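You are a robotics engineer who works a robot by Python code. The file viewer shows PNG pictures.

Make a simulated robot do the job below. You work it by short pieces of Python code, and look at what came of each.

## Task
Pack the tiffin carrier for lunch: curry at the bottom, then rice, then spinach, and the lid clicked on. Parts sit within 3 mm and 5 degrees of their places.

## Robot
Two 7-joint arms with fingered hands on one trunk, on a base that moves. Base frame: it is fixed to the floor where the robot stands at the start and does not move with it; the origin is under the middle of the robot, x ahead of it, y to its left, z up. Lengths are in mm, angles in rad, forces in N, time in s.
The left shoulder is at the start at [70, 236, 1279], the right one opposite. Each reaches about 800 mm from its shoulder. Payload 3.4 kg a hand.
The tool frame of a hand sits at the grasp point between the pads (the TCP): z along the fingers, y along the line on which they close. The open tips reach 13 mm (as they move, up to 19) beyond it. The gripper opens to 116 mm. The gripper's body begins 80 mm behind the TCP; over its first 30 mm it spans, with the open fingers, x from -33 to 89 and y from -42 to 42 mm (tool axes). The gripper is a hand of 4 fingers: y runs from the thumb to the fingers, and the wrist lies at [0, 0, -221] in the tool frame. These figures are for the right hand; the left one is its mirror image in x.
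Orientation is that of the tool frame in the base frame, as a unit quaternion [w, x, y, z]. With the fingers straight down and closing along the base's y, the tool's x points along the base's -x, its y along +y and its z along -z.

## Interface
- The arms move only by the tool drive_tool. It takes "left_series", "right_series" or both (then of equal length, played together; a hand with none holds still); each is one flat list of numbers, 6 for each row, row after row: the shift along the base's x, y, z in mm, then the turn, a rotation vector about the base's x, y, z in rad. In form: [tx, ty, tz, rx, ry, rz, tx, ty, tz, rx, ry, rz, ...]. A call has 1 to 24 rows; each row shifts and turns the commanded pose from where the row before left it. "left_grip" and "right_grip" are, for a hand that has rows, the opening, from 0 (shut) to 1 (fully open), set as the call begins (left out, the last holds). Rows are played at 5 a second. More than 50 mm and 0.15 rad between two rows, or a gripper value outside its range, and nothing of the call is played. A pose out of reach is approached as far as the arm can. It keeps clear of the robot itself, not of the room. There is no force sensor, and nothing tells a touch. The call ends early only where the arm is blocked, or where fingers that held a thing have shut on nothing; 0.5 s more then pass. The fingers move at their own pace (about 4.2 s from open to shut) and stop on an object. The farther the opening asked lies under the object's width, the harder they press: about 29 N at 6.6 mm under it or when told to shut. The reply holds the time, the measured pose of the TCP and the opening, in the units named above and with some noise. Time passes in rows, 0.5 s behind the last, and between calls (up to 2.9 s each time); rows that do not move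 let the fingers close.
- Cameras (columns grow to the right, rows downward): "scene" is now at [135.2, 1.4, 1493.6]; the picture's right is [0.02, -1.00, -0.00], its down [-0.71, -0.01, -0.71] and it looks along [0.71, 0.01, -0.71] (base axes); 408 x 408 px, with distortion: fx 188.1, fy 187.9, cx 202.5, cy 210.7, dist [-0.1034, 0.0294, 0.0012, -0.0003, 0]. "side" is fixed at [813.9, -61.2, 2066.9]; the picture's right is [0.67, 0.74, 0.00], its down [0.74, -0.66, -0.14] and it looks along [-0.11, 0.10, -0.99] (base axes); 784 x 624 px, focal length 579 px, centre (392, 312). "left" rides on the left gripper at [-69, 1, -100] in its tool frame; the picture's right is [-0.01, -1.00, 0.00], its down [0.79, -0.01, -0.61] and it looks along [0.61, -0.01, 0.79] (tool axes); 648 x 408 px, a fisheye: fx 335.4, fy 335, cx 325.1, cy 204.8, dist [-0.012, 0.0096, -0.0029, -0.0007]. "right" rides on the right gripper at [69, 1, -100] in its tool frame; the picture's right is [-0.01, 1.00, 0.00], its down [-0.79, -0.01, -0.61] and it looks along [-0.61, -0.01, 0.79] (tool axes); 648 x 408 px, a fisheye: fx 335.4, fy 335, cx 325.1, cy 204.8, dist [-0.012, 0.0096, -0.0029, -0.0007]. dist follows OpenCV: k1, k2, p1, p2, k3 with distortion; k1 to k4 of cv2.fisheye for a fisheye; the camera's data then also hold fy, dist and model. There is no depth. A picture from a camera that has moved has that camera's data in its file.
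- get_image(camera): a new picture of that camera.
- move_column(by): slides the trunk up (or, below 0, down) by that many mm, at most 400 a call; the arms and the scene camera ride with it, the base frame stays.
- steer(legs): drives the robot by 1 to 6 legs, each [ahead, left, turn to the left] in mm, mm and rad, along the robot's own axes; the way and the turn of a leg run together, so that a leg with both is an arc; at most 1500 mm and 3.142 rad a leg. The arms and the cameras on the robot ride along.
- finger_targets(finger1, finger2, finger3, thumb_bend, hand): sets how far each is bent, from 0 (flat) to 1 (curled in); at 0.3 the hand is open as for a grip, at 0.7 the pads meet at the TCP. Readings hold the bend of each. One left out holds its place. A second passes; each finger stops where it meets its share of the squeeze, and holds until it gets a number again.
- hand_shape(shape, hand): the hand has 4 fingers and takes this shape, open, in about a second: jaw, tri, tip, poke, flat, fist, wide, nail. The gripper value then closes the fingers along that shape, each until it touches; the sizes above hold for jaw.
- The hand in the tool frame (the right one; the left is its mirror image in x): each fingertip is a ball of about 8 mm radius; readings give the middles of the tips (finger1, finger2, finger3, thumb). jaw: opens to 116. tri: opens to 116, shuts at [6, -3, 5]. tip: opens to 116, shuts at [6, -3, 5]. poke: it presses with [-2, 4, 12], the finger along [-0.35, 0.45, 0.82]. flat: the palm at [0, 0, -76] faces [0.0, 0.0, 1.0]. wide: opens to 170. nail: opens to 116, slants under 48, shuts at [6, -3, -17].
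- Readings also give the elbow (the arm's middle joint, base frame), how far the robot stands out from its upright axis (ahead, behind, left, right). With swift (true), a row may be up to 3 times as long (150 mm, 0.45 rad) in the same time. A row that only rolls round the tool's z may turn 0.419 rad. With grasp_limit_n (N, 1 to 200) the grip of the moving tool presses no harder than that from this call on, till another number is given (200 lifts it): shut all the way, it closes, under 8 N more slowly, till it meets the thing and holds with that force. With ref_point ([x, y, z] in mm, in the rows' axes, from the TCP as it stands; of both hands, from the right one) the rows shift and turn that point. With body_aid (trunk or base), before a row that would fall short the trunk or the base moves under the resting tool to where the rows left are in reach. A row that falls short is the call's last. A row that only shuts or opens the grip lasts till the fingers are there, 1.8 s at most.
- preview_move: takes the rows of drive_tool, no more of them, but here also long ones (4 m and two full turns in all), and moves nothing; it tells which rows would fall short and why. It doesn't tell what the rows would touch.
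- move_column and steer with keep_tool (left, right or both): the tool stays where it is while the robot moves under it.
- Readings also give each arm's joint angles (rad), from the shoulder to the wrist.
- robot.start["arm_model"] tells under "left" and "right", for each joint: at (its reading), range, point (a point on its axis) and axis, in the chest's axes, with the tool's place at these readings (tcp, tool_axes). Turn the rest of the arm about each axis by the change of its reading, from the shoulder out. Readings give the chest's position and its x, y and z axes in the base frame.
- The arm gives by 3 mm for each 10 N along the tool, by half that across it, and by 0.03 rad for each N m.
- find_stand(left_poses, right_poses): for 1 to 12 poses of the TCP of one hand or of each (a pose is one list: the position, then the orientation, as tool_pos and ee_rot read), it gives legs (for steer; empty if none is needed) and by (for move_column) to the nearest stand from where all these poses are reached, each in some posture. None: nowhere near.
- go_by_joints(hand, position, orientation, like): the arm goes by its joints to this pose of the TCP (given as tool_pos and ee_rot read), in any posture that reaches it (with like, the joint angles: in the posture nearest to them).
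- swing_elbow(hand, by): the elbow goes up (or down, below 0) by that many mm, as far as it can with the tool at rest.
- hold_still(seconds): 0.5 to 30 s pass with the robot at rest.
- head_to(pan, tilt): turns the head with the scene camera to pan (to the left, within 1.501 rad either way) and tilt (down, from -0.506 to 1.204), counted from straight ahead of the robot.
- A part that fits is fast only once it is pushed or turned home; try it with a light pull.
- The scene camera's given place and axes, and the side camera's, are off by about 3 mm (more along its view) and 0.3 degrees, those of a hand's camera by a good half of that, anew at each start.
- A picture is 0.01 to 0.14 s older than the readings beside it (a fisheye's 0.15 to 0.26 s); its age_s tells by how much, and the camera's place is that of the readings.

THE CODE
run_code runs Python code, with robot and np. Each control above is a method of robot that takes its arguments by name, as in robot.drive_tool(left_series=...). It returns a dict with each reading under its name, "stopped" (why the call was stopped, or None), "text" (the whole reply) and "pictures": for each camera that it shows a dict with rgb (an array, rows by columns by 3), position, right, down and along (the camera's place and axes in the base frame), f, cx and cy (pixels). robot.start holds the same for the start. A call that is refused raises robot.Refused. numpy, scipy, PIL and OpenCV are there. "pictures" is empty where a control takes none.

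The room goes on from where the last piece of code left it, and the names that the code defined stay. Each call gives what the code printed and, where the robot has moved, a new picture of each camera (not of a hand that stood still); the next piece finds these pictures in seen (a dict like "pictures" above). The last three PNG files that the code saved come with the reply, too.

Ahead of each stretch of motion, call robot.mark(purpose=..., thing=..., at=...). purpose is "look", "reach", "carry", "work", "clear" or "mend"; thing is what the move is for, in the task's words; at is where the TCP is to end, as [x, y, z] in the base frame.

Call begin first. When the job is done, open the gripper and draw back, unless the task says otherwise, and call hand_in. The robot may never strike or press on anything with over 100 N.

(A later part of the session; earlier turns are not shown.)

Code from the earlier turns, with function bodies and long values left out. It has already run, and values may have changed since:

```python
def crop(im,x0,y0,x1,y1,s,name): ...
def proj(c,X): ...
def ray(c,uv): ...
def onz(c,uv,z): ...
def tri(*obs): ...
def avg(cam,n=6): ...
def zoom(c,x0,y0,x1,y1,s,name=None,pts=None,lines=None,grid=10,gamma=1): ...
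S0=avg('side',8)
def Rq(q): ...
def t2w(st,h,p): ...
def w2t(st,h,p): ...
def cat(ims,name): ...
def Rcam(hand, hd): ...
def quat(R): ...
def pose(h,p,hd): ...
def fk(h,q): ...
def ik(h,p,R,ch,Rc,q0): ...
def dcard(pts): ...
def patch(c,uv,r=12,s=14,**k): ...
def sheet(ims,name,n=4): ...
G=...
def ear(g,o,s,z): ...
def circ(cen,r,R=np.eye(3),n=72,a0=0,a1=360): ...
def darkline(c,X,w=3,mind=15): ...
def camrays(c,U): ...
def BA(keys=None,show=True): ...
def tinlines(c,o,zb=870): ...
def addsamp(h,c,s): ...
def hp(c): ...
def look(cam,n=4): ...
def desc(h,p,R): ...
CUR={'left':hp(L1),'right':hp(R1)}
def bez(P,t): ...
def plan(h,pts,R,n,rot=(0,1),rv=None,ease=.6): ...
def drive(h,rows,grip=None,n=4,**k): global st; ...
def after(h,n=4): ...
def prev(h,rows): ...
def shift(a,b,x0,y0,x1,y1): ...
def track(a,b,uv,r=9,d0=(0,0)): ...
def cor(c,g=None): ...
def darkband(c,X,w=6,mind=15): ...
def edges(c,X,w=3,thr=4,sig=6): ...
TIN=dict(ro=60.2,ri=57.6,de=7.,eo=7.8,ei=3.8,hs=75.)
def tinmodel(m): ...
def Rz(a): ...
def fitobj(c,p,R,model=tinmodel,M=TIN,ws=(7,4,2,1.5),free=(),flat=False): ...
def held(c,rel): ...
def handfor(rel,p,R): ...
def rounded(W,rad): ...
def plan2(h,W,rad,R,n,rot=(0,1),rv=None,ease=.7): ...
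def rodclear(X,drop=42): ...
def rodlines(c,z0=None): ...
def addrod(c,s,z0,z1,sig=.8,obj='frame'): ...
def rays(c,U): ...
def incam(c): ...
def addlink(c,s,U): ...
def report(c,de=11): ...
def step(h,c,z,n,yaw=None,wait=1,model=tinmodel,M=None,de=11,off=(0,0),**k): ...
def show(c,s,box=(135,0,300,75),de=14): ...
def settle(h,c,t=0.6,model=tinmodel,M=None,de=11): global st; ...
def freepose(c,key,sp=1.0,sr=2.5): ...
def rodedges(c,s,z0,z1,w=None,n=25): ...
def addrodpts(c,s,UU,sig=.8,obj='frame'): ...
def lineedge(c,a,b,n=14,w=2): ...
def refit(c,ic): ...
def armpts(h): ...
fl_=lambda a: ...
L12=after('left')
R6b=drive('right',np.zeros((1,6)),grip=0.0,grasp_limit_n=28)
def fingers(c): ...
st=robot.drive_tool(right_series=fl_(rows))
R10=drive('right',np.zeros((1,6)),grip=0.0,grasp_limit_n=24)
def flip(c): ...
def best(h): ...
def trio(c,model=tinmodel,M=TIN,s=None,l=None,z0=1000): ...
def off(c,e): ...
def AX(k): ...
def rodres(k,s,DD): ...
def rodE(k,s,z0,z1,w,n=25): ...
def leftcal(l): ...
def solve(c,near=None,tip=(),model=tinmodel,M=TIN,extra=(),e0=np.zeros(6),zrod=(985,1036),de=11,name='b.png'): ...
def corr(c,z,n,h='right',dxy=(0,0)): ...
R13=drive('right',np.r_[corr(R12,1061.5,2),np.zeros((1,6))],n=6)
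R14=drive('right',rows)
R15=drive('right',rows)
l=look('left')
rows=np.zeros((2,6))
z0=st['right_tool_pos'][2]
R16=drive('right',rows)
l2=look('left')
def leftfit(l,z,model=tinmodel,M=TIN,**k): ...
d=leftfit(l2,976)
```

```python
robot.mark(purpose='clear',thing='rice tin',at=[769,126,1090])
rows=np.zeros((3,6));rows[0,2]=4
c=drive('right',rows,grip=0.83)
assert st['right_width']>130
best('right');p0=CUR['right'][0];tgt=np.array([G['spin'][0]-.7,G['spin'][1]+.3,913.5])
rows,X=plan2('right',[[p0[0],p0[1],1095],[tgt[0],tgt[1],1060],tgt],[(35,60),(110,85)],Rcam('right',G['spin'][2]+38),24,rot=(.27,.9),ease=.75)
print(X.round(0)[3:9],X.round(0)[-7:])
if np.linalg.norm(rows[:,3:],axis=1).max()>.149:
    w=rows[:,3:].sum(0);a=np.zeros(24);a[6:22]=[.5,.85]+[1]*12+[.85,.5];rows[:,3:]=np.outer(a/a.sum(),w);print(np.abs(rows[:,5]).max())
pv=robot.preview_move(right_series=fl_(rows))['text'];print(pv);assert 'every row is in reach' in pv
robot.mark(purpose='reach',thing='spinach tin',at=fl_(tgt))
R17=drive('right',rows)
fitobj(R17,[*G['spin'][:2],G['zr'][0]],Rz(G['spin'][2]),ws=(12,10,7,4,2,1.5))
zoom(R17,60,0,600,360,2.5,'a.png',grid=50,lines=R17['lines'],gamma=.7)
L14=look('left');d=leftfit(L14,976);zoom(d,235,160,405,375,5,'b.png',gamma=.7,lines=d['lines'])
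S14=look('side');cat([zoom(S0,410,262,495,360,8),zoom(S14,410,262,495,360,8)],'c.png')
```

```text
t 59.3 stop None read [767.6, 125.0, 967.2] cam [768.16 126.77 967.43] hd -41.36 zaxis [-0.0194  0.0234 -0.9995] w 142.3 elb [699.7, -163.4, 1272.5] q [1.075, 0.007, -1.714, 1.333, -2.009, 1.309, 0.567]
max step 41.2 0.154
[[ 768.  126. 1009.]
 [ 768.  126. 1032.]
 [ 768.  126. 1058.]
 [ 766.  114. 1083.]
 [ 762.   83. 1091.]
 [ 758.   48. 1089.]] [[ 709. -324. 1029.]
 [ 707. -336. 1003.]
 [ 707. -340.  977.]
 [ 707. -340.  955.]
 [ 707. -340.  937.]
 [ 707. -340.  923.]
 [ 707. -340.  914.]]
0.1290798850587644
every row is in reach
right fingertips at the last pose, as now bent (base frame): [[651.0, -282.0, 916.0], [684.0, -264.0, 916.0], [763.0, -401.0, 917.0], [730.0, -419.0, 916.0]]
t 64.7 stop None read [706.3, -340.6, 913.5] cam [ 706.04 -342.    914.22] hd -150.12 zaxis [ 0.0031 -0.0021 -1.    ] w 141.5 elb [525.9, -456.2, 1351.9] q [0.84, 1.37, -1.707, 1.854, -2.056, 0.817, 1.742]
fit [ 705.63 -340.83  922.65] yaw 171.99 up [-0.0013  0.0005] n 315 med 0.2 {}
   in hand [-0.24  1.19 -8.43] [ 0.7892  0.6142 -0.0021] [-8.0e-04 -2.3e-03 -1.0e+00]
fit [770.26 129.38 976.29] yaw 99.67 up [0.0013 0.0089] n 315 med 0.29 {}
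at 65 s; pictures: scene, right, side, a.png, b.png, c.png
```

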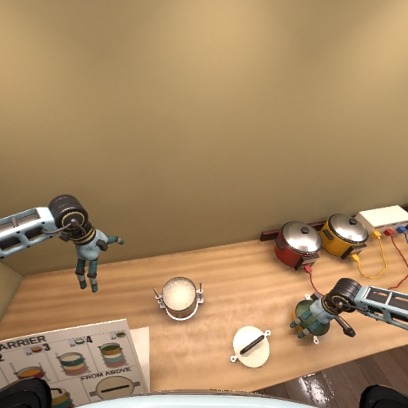

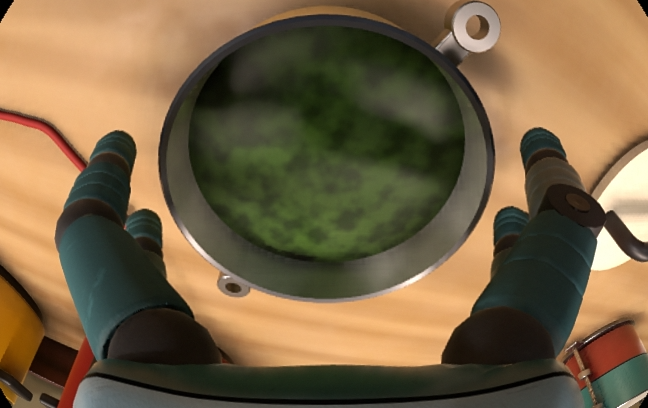

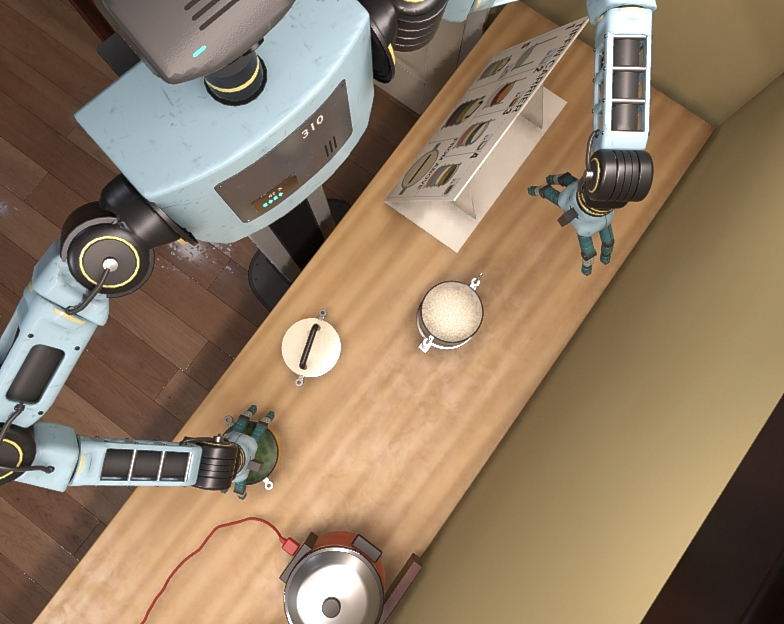

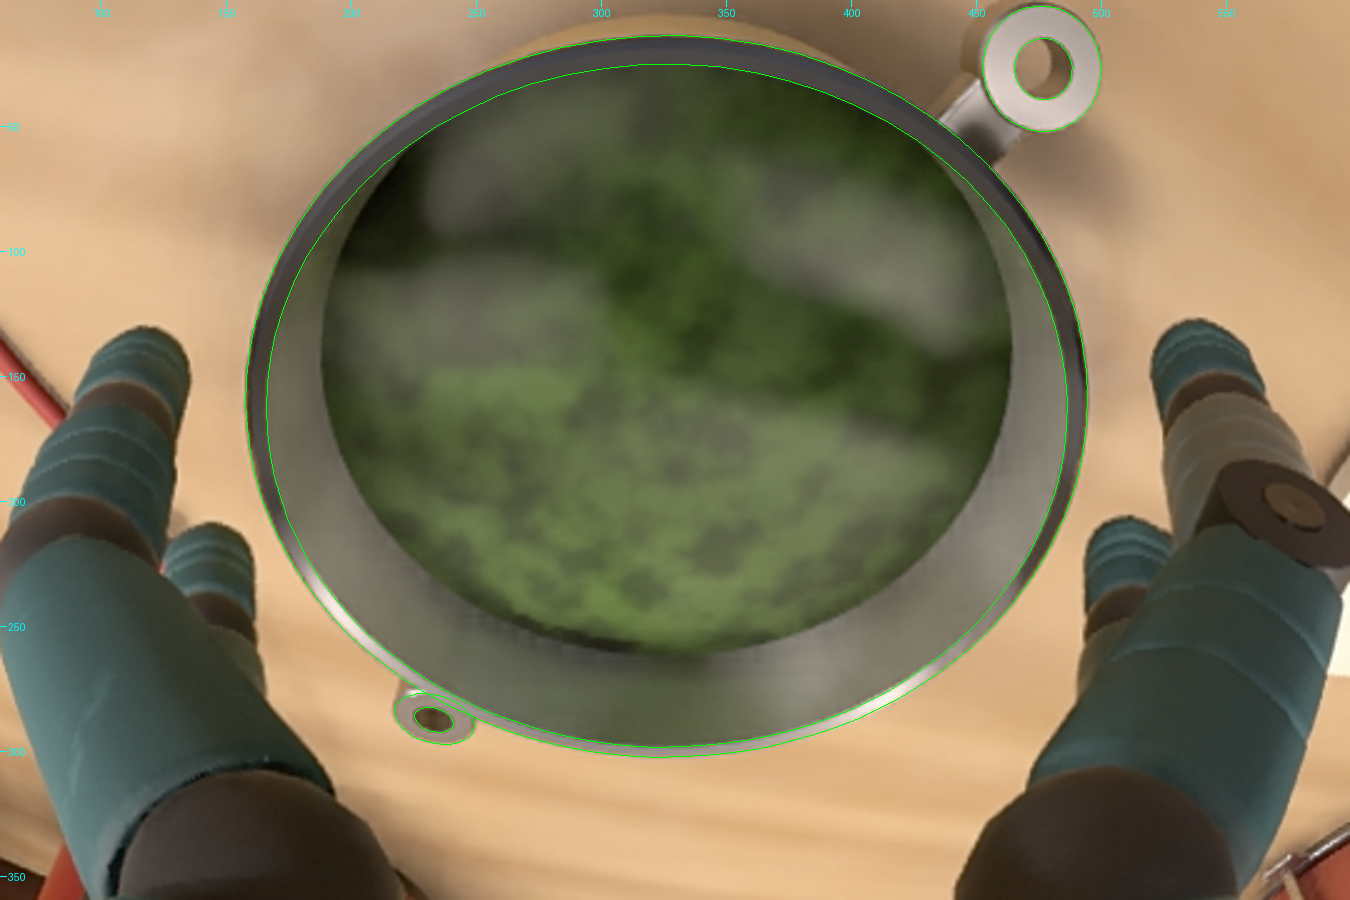

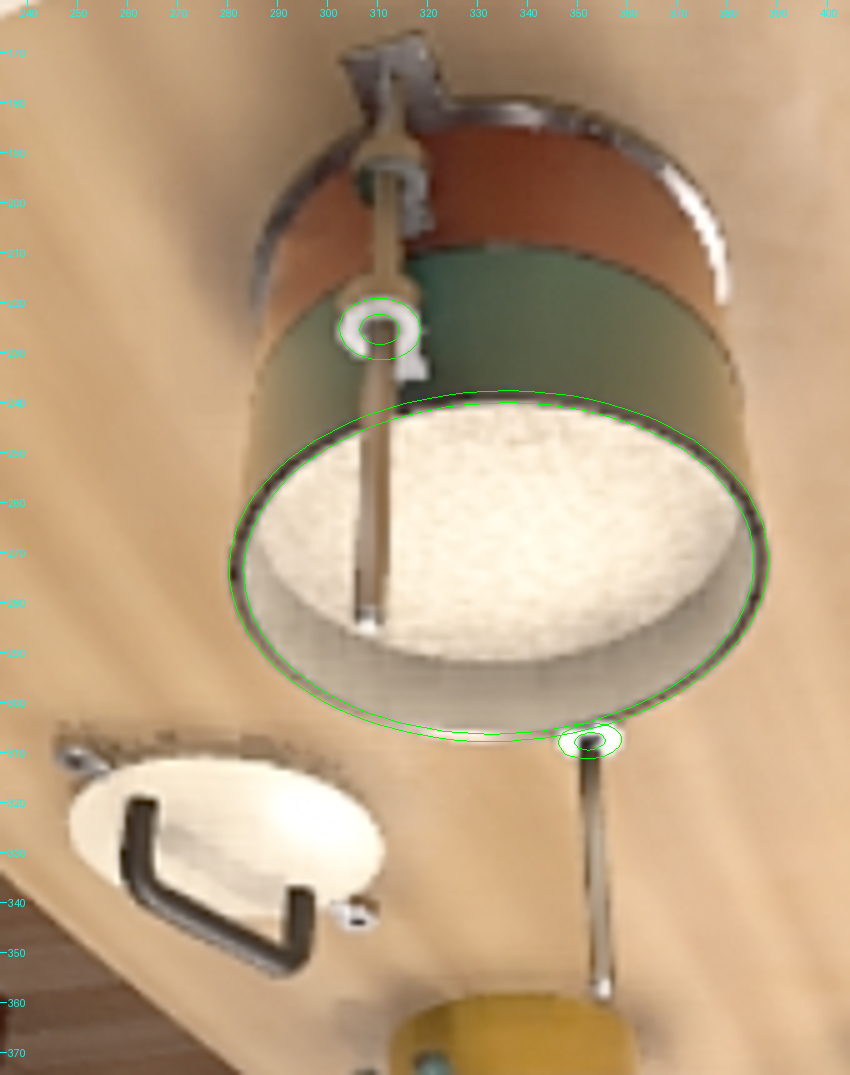

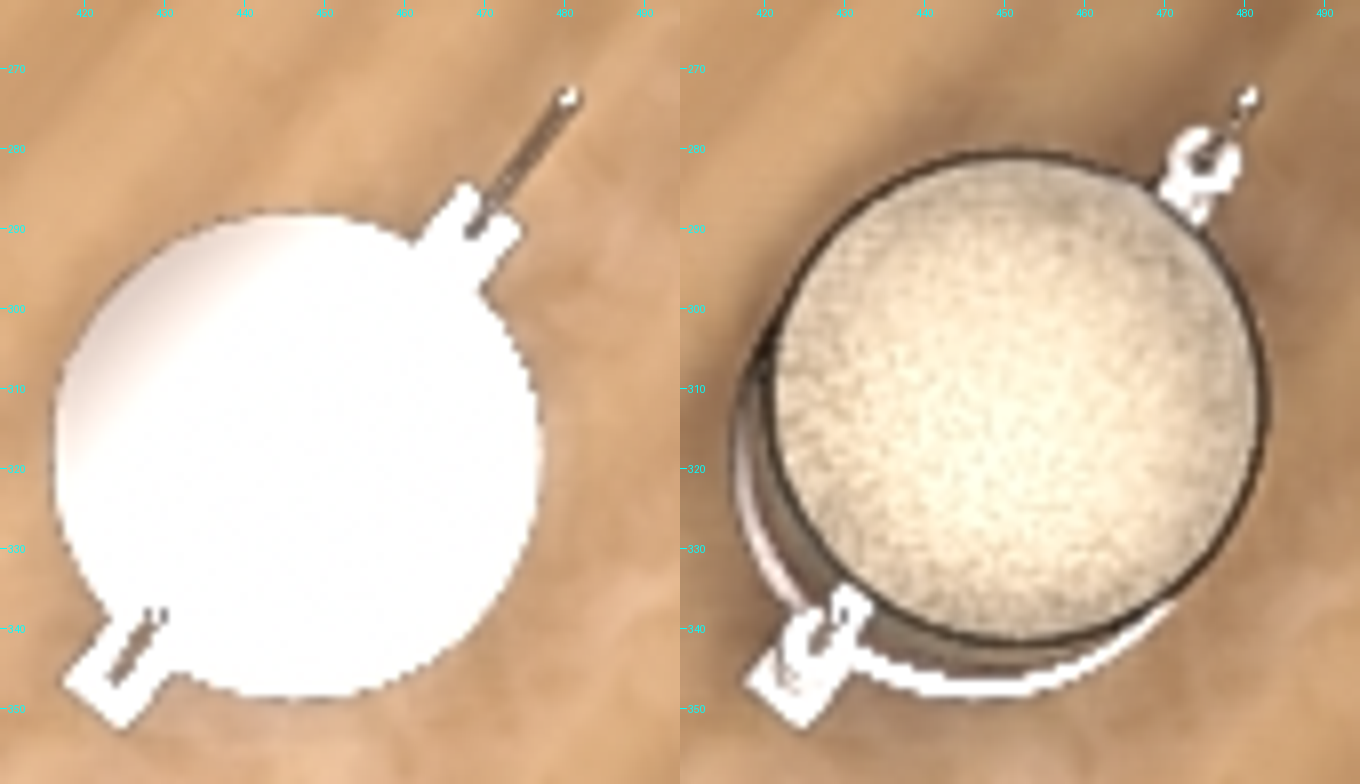

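```python
rows=np.zeros((8,6));rows[0,:3]=CUR['right'][1]@(R17['rel'][0]-np.array([0,0,-9.6]))
R18=drive('right',rows,grip=0.0,grasp_limit_n=24);fitobj(R18,*R17['fit'],ws=(12,10,7,4,2,1.5));print(st['right_fingertips'],st['right_bend'])
assert 105<st['right_width']<115
robot.mark(purpose='carry',thing='spinach tin',at=[769,127,1016])
rows=np.zeros((3,6));rows[:,2]=[4,6,7]
R19=drive('right',rows);fitobj(R19,*held(R19,R18['rel']),ws=(14,10,7,4,2,1.5));print(st['right_fingertips'],st['right_bend'])
zoom(R19,60,0,600,360,2.5,'a.png',grid=50,lines=R19['lines'],gamma=.7)
```

```text
t 66.4 stop None read [706.8, -340.2, 913.7] cam [ 707.08 -339.51  915.11] hd -149.94 zaxis [ 0.0045 -0.005  -1.    ] w 117.3 elb [522.6, -454.4, 1352.0] q [0.84, 1.368, -1.705, 1.854, -2.061, 0.82, 1.747]
fit [ 706.44 -339.02  924.03] yaw 172.13 up [-0.      0.0008] n 308 med 0.2 {}
   in hand [ 0.29  0.68 -8.92] [ 0.7889  0.6146 -0.0051] [-0.0018 -0.0059 -1.    ]
[[19.4, 65.3, 4.9], [-18.5, 65.4, 5.2], [-19.7, -67.3, 3.0], [18.7, -67.4, 4.0]] [0.3, 0.31, 0.28, 0.29]
Traceback (most recent call last):
  File "code45", line 4, in <module>
    assert 105<st['right_width']<115
           ^^^^^^^^^^^^^^^^^^^^^^^^^
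AssertionError
at 66 s; pictures: scene, right, side
```

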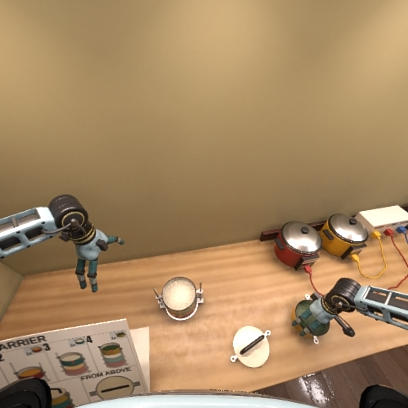

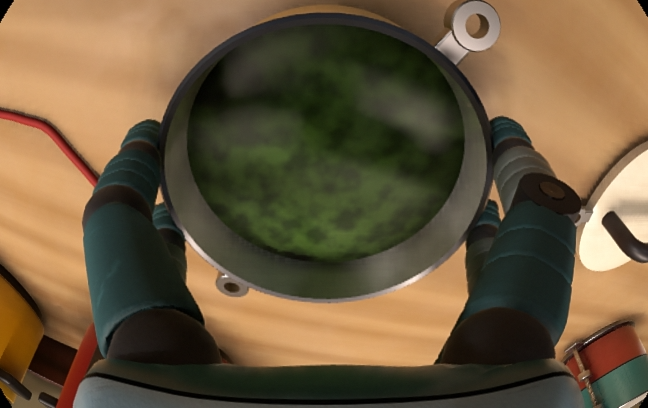

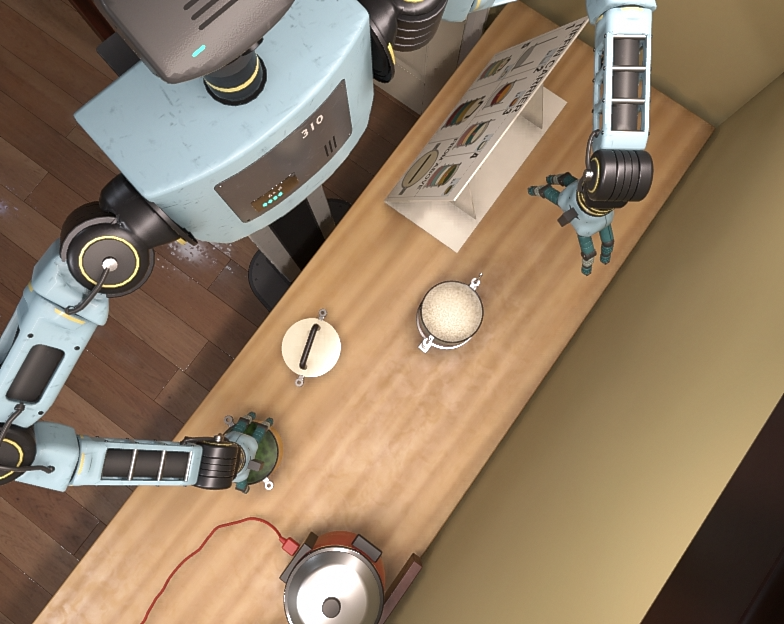

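```python
st=robot.hold_still(seconds=0.7);R18b=after('right');fitobj(R18b,*R18['fit'],ws=(12,10,7,4,2,1.5));print(st['right_fingertips'],st['right_bend'])
sheet(fingers(R10)+fingers(R6b)+fingers(R18)+fingers(R18b),'c.png')
```

```text
t 67.1 stop None read [706.8, -340.1, 913.7] cam [ 707.04 -339.43  915.07] hd -149.93 zaxis [ 0.0053 -0.0043 -1.    ] w 117.9 elb [522.6, -454.4, 1352.0] q [0.84, 1.368, -1.705, 1.854, -2.061, 0.82, 1.747]
fit [ 706.39 -338.95  923.89] yaw 172.07 up [-0.0002  0.0004] n 308 med 0.21 {}
   in hand [ 0.31  0.68 -8.82] [ 0.788   0.6157 -0.0055] [-0.0024 -0.0059 -1.    ]
[[19.4, 65.3, 4.9], [-18.5, 65.4, 5.2], [-18.5, -69.1, 3.1], [18.7, -67.4, 4.0]] [0.3, 0.31, 0.27, 0.3]
at 67 s; pictures: scene, side, c.png
```

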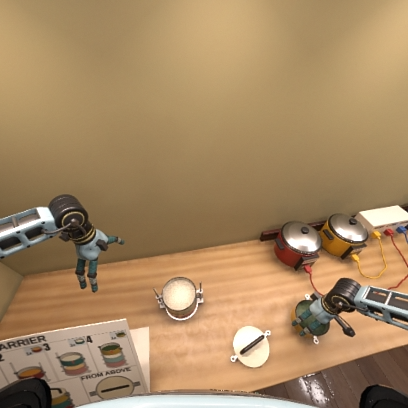

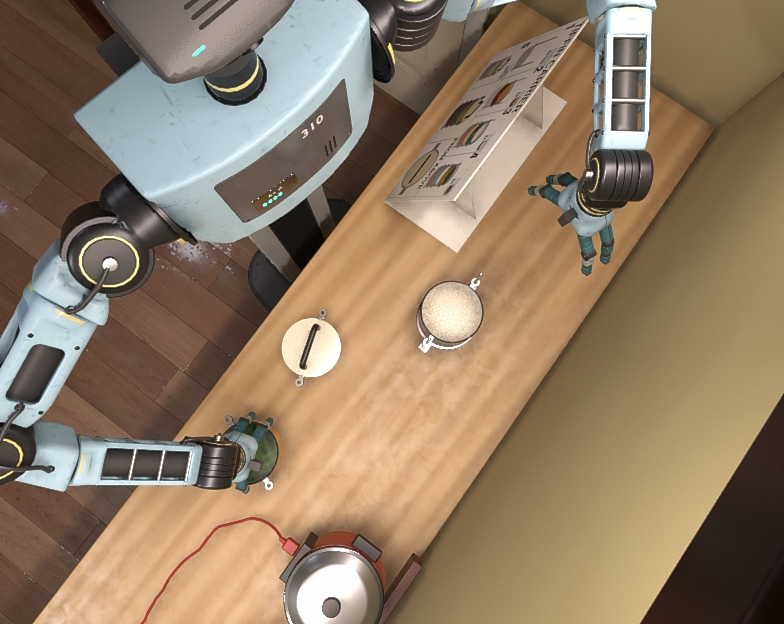

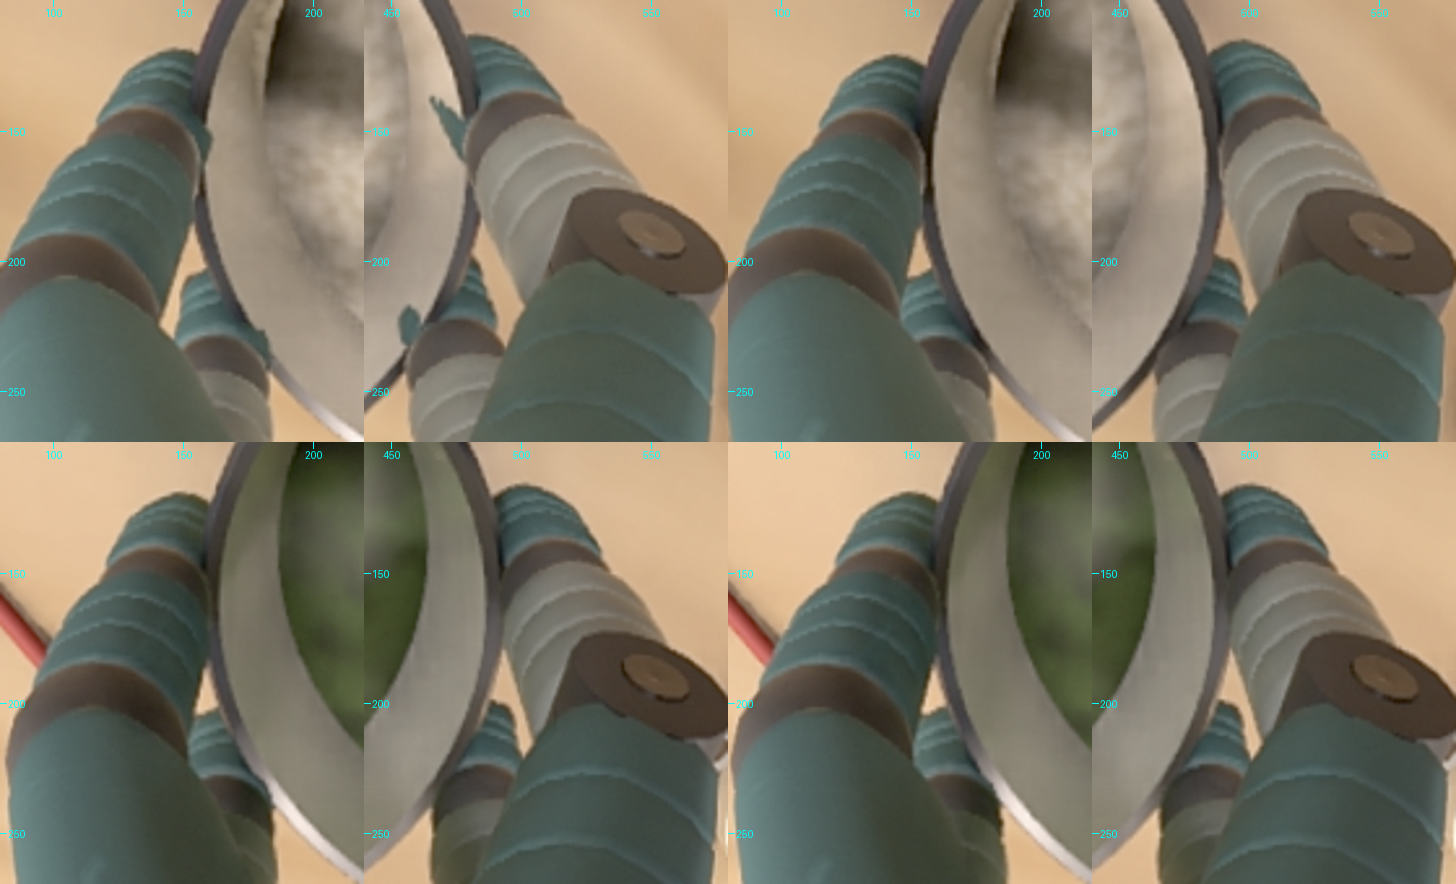

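```python
st=robot.finger_targets(finger1=0.42,finger2=0.42,finger3=0.42,thumb_bend=0.42,hand='right');R18c=after('right');fitobj(R18c,*R18['fit'],ws=(12,10,7,4,2,1.5));print(st['right_fingertips'],st['right_bend'],st['right_shape'])
sheet(fingers(R10)+fingers(R6b)+fingers(R18b)+fingers(R18c),'c.png')
```

```text
t 68.6 stop None read [706.1, -340.1, 911.4] cam [ 706.4  -341.01  912.66] hd -150.06 zaxis [ 0.0021 -0.0048 -1.    ] w 116.1 elb [525.6, -458.2, 1347.9] q [0.838, 1.367, -1.707, 1.852, -2.059, 0.817, 1.747]
fit [ 705.22 -339.33  922.78] yaw 171.66 up [0.0018 0.0033] n 316 med 0.21 {}
   in hand [  0.18   1.99 -10.13] [ 0.785   0.6195 -0.004 ] [-0.0026 -0.0033 -1.    ]
[[18.8, 66.5, 3.6], [-19.1, 65.7, 2.9], [-19.2, -67.2, 3.4], [19.5, -64.6, 3.8]] [0.3, 0.3, 0.29, 0.33] fingers
at 69 s; pictures: scene, side, c.png
```

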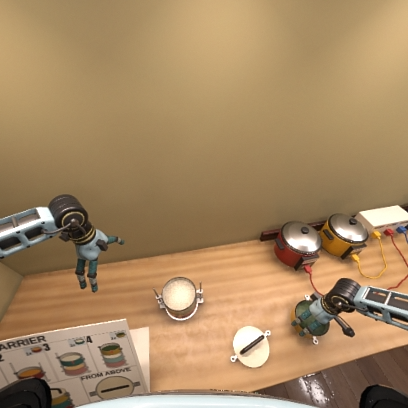

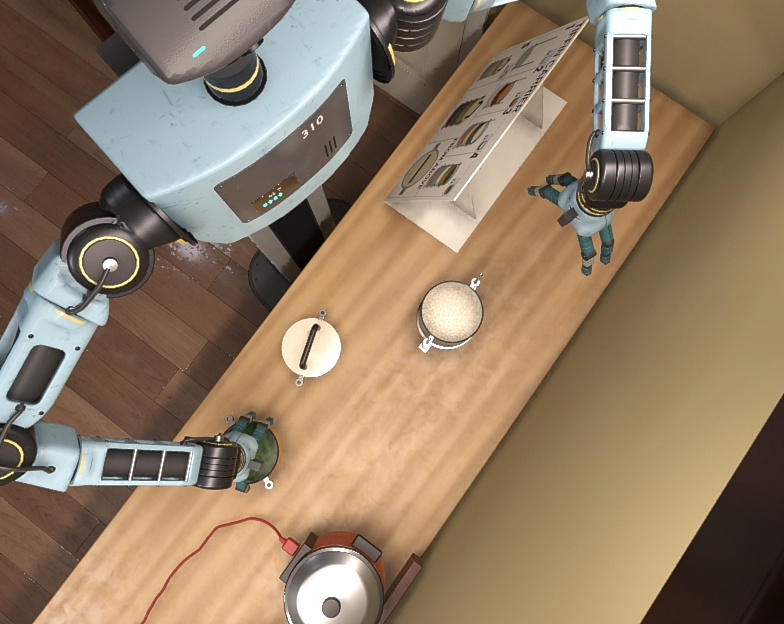

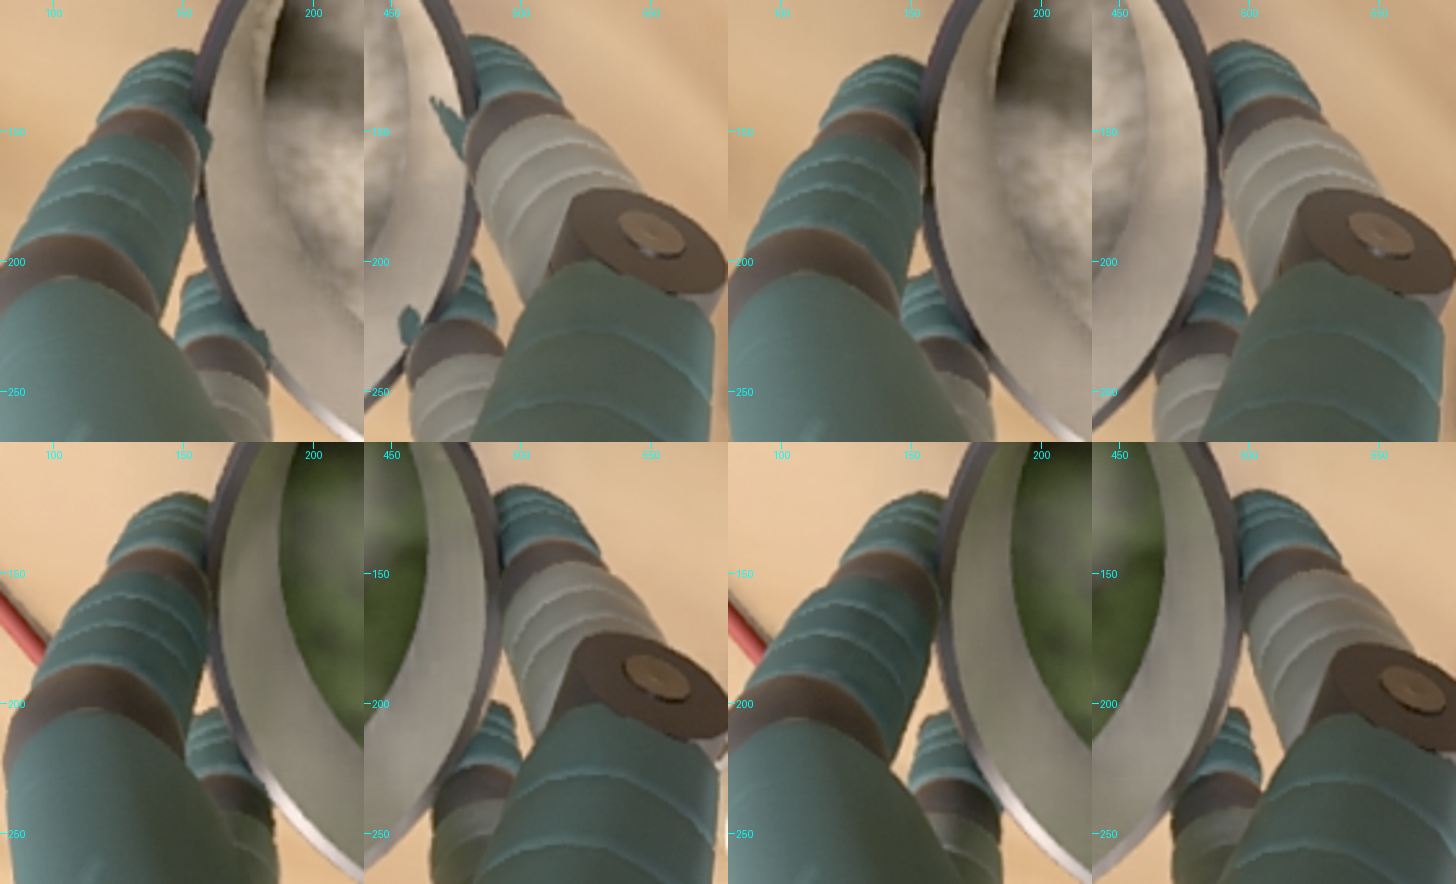

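```python
robot.mark(purpose='carry',thing='spinach tin',at=[769,127,1016])
rows=np.zeros((3,6));rows[:,2]=[2,3,3]
R19=drive('right',rows);fitobj(R19,*held(R19,R18c['rel']),ws=(14,10,7,4,2,1.5));print(st['right_fingertips'],st['right_bend'],st['right_shape'])
zoom(R19,60,0,600,360,2.5,'a.png',grid=50,lines=R19['lines'],gamma=.7)
```

```text
t 69.8 stop None read [706.1, -339.0, 918.4] cam [ 706.73 -339.05  919.27] hd -150.04 zaxis [ 0.0035 -0.0014 -1.    ] w 111.6 elb [518.5, -456.7, 1357.4] q [0.845, 1.384, -1.698, 1.878, -2.058, 0.833, 1.749]
fit [ 705.75 -335.69  922.79] yaw 170.3 up [0.0003 0.0041] n 315 med 0.2 {}
   in hand [-0.83  3.4  -3.53] [ 0.7698  0.6382 -0.0034] [-4.6e-03  3.0e-04 -1.0e+00]
[[19.1, 66.0, 2.7], [-18.9, 65.9, 2.6], [-18.5, -65.2, 2.7], [18.8, -61.0, 1.9]] [0.3, 0.3, 0.31, 0.38] fingers
at 70 s; pictures: scene, right, side, a.png
```

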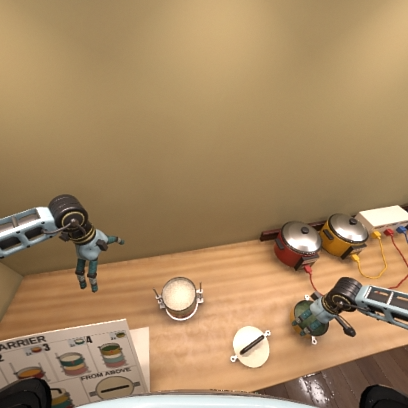

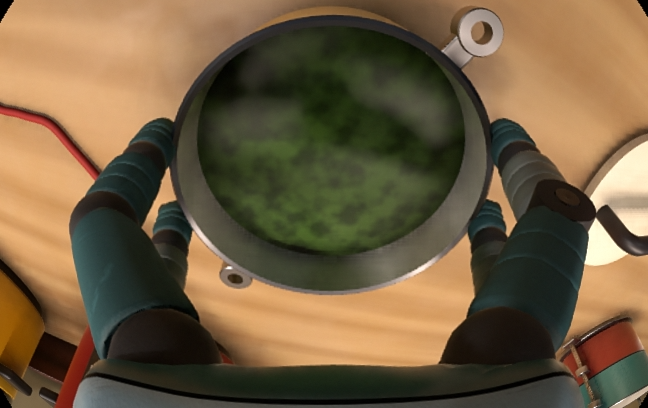

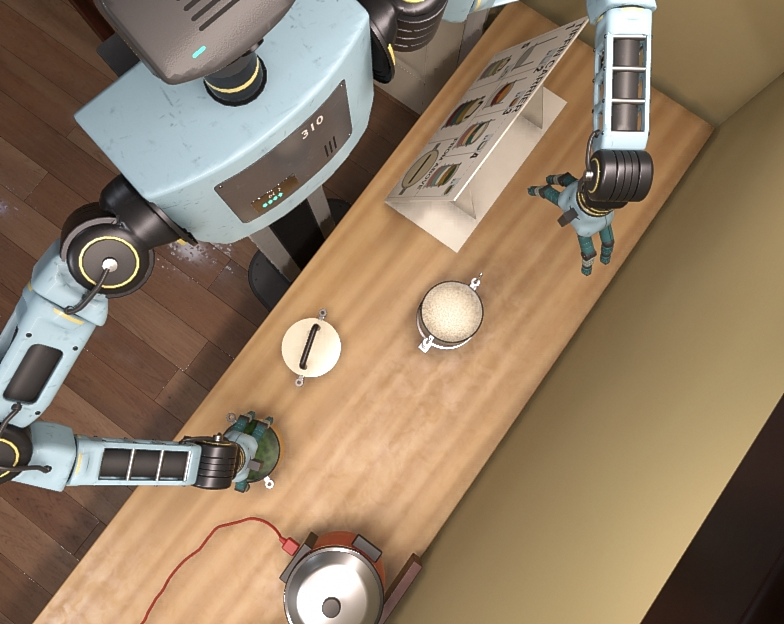

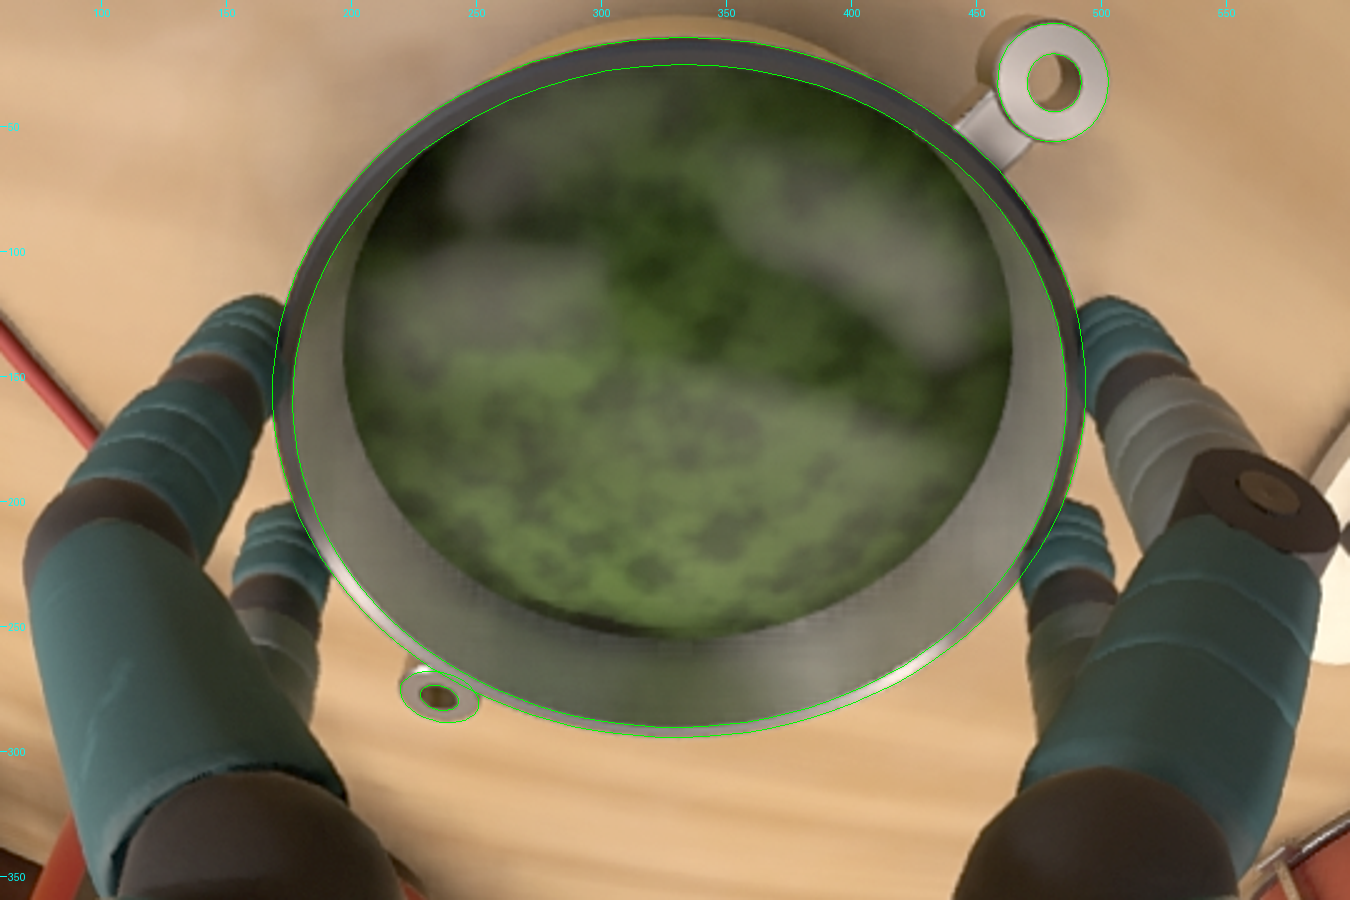

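```python
robot.mark(purpose='mend',thing='spinach tin',at=[706,-337,913])
R20=drive('right',np.zeros((1,6)),grip=0.79);fitobj(R20,*R19['fit'],ws=(14,10,7,4,2,1.5));print(st['right_fingertips'],st['right_bend'],st['right_shape'])
assert st['right_width']>126
d=CUR['right'][1]@(R20['rel'][0]-np.array([0,-.6,-8.]));print(d)
rows=np.zeros((2,6));rows[:,:3]=d/2;rows[:,5]=np.radians(-.6)
R21=drive('right',rows);fitobj(R21,*R20['fit'],ws=(14,10,7,4,2,1.5))
rows=np.zeros((8,6));rows[1:6,2]=-.4
R22=drive('right',rows,grip=0.0,grasp_limit_n=200);fitobj(R22,*R21['fit'],ws=(14,10,7,4,2,1.5));print(st['right_fingertips'],st['right_bend'],st['right_shape'])
sheet(fingers(R10)+fingers(R6b)+fingers(R18b)+fingers(R22),'c.png')
```

```text
t 71.2 stop None read [706.5, -339.3, 920.1] cam [ 706.47 -340.49  921.78] hd -150.06 zaxis [ 0.0028 -0.0026 -1.    ] w 133.6 elb [518.5, -456.7, 1357.4] q [0.845, 1.384, -1.698, 1.88, -2.058, 0.836, 1.751]
fit [ 705.23 -336.81  923.97] yaw 169.99 up [0.0011 0.0017] n 319 med 0.19 {}
   in hand [-0.76  3.8  -2.2 ] [ 0.7666  0.6421 -0.004 ] [-0.0029 -0.0027 -1.    ]
[[18.4, 75.4, -1.2], [-19.1, 76.2, -1.3], [-19.2, -75.1, -0.6], [19.8, -74.8, -0.6]] [0.2, 0.2, 0.2, 0.31] wide
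[-1.51778426  4.17763302 -5.81044551]
t 72.0 stop None read [704.6, -335.4, 912.6] cam [ 706.7  -334.8   915.82] hd -151.04 zaxis [ 5.0e-04 -3.4e-03 -1.0e+00] w 133.4 elb [523.0, -457.1, 1351.4] q [0.834, 1.367, -1.7, 1.871, -2.073, 0.829, 1.785]
fit [ 706.68 -334.42  923.15] yaw 169.94 up [0.0009 0.0019] n 318 med 0.19 {}
   in hand [-0.16  0.33 -7.34] [ 0.7769  0.6296 -0.0016] [-5.e-04 -2.e-03 -1.e+00]
t 75.0 stop None read [705.3, -334.2, 914.6] cam [ 704.55 -334.06  916.29] hd -150.85 zaxis [ 0.0021 -0.001  -1.    ] w 109.9 elb [523.0, -457.1, 1351.4] q [0.834, 1.367, -1.7, 1.871, -2.072, 0.829, 1.78]
fit [ 704.56 -334.92  923.37] yaw 169.85 up [0.002 0.   ] n 313 med 0.22 {}
   in hand [ 0.41 -0.77 -7.07] [ 0.7738  0.6334 -0.0042] [-0.0031 -0.0028 -1.    ]
[[19.1, 60.3, 6.0], [-18.3, 60.3, 6.1], [-19.3, -66.8, 3.5], [18.8, -66.1, 3.8]] [0.34, 0.34, 0.3, 0.32] wide
at 75 s; pictures: scene, right, side, c.png
```

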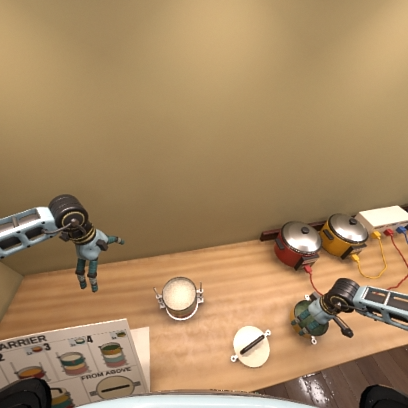

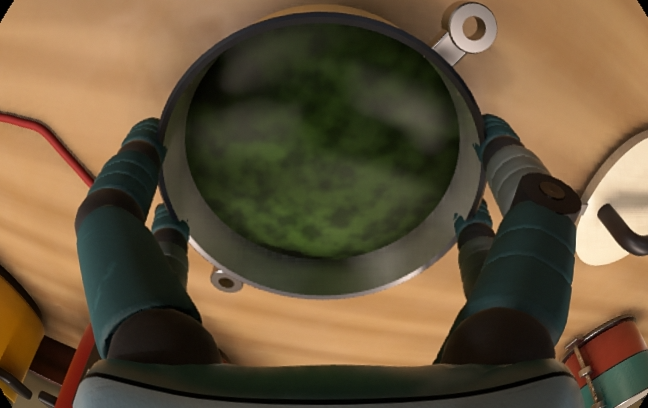

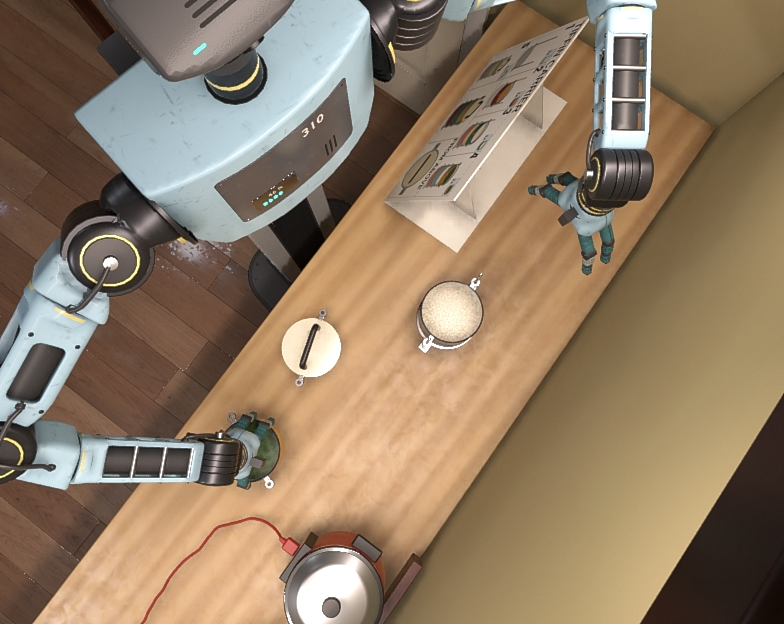

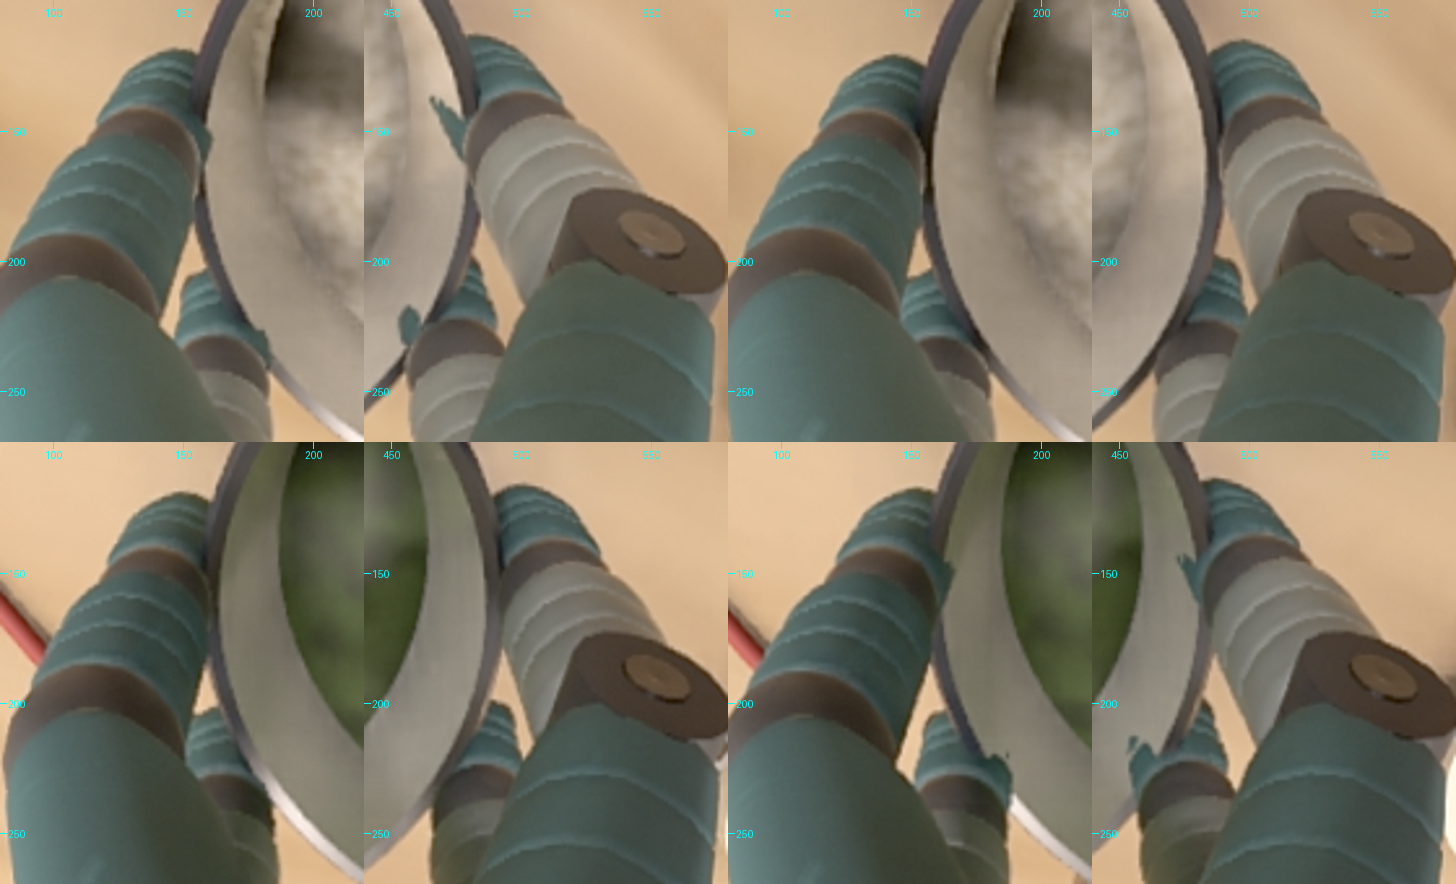

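```python
robot.mark(purpose='carry',thing='spinach tin',at=[769,127,1016])
rows=np.zeros((3,6));rows[:,2]=[5,7,8]
R23=drive('right',rows);fitobj(R23,*held(R23,R22['rel']),ws=(14,10,7,4,2,1.5))
assert R23['rel'][0][2]<-5.5 and R23['fit'][0][2]>933 and st['right_width']<113
flip(R23);best('right')
tp,tR=handfor(R23['rel'],[G['frame'][0],G['frame'][1]-2,1069],Rz(G['frame'][2]));print(desc('right',tp,tR))
p0=CUR['right'][0];m=tp+(p0-tp)*.38
rows,X=plan2('right',[[p0[0],p0[1],1010],[m[0],m[1],1119],[tp[0],tp[1],1117],tp],[(65,80),(70,60),(35,25)],tR,24,rot=(.05,.85),ease=.85)
print(rodclear(X,44),rows[:,5].sum());pv=robot.preview_move(right_series=fl_(rows))['text'];print(pv);assert 'every row is in reach' in pv
assert min(rodclear(X,44))>7
R24=drive('right',rows,n=6)
fitobj(R24,*held(R24,R23['rel']));report(R24);R24['s']=look('side');R24['l']=look('left')
ZR=(995,1015)
zoom(R24,395,0,485,45,16,'c.png',gamma=.8,grid=5)
err=solve(R24,e0=np.array([0,1.2,0,2,0,1.]))
```

```text
t 76.2 stop None read [704.7, -335.0, 933.4] cam [ 705.3  -335.98  932.78] hd -151.23 zaxis [ 0.0013 -0.0031 -1.    ] w 109.9 elb [516.3, -461.2, 1362.2] q [0.852, 1.414, -1.679, 1.929, -2.056, 0.866, 1.777]
fit [ 705.28 -336.92  939.59] yaw 169.35 up [0.0035 0.0024] n 315 med 0.2 {}
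   in hand [ 0.47 -0.84 -6.8 ] [ 0.7725  0.6349 -0.0049] [-0.0039 -0.003  -1.    ]
[ 769.51  127.17 1062.2 ] hd -41.30 zaxis [-0.001   0.0048 -1.    ]
max step 36.4 0.122
[13.5, 9.3] 1.9170337009622298
every row is in reach
right fingertips at the last pose, as now bent (base frame): [[744.0, 70.0, 1054.0], [715.0, 95.0, 1055.0], [799.0, 189.0, 1058.0], [828.0, 163.0, 1058.0]]
t 81.6 stop None read [769.4, 129.1, 1060.6] cam [ 768.49  130.84 1062.28] hd -41.66 zaxis [-0.0093  0.0023 -1.    ] w 109.8 elb [718.4, -173.1, 1317.5] q [1.237, 0.031, -1.625, 1.511, -1.895, 1.487, 0.661]
fit [ 769.41  131.14 1069.01] yaw 98.91 up [0.0057 0.0034] n 311 med 0.21 {}
   in hand [ 0.43 -0.81 -6.73] [-0.7723 -0.6352  0.0062] [-0.0065 -0.0018 -1.    ]
   eyelet-rod [-0.6   1.81 15.84] [-1.56  1.48 16.22]
cam offsets [ 0.96  1.25 -0.55 -0.02  0.4   0.65 -0.13  0.01  0.02  0.02  0.12 -0.23]
eyelet-rod [ 0.24  3.02 15.31] [-0.62  2.7  15.69] up [0.0061 0.0035] p [ 770.3   132.36 1068.48]
at 82 s; pictures: scene, right, side, c.png, b.png
```

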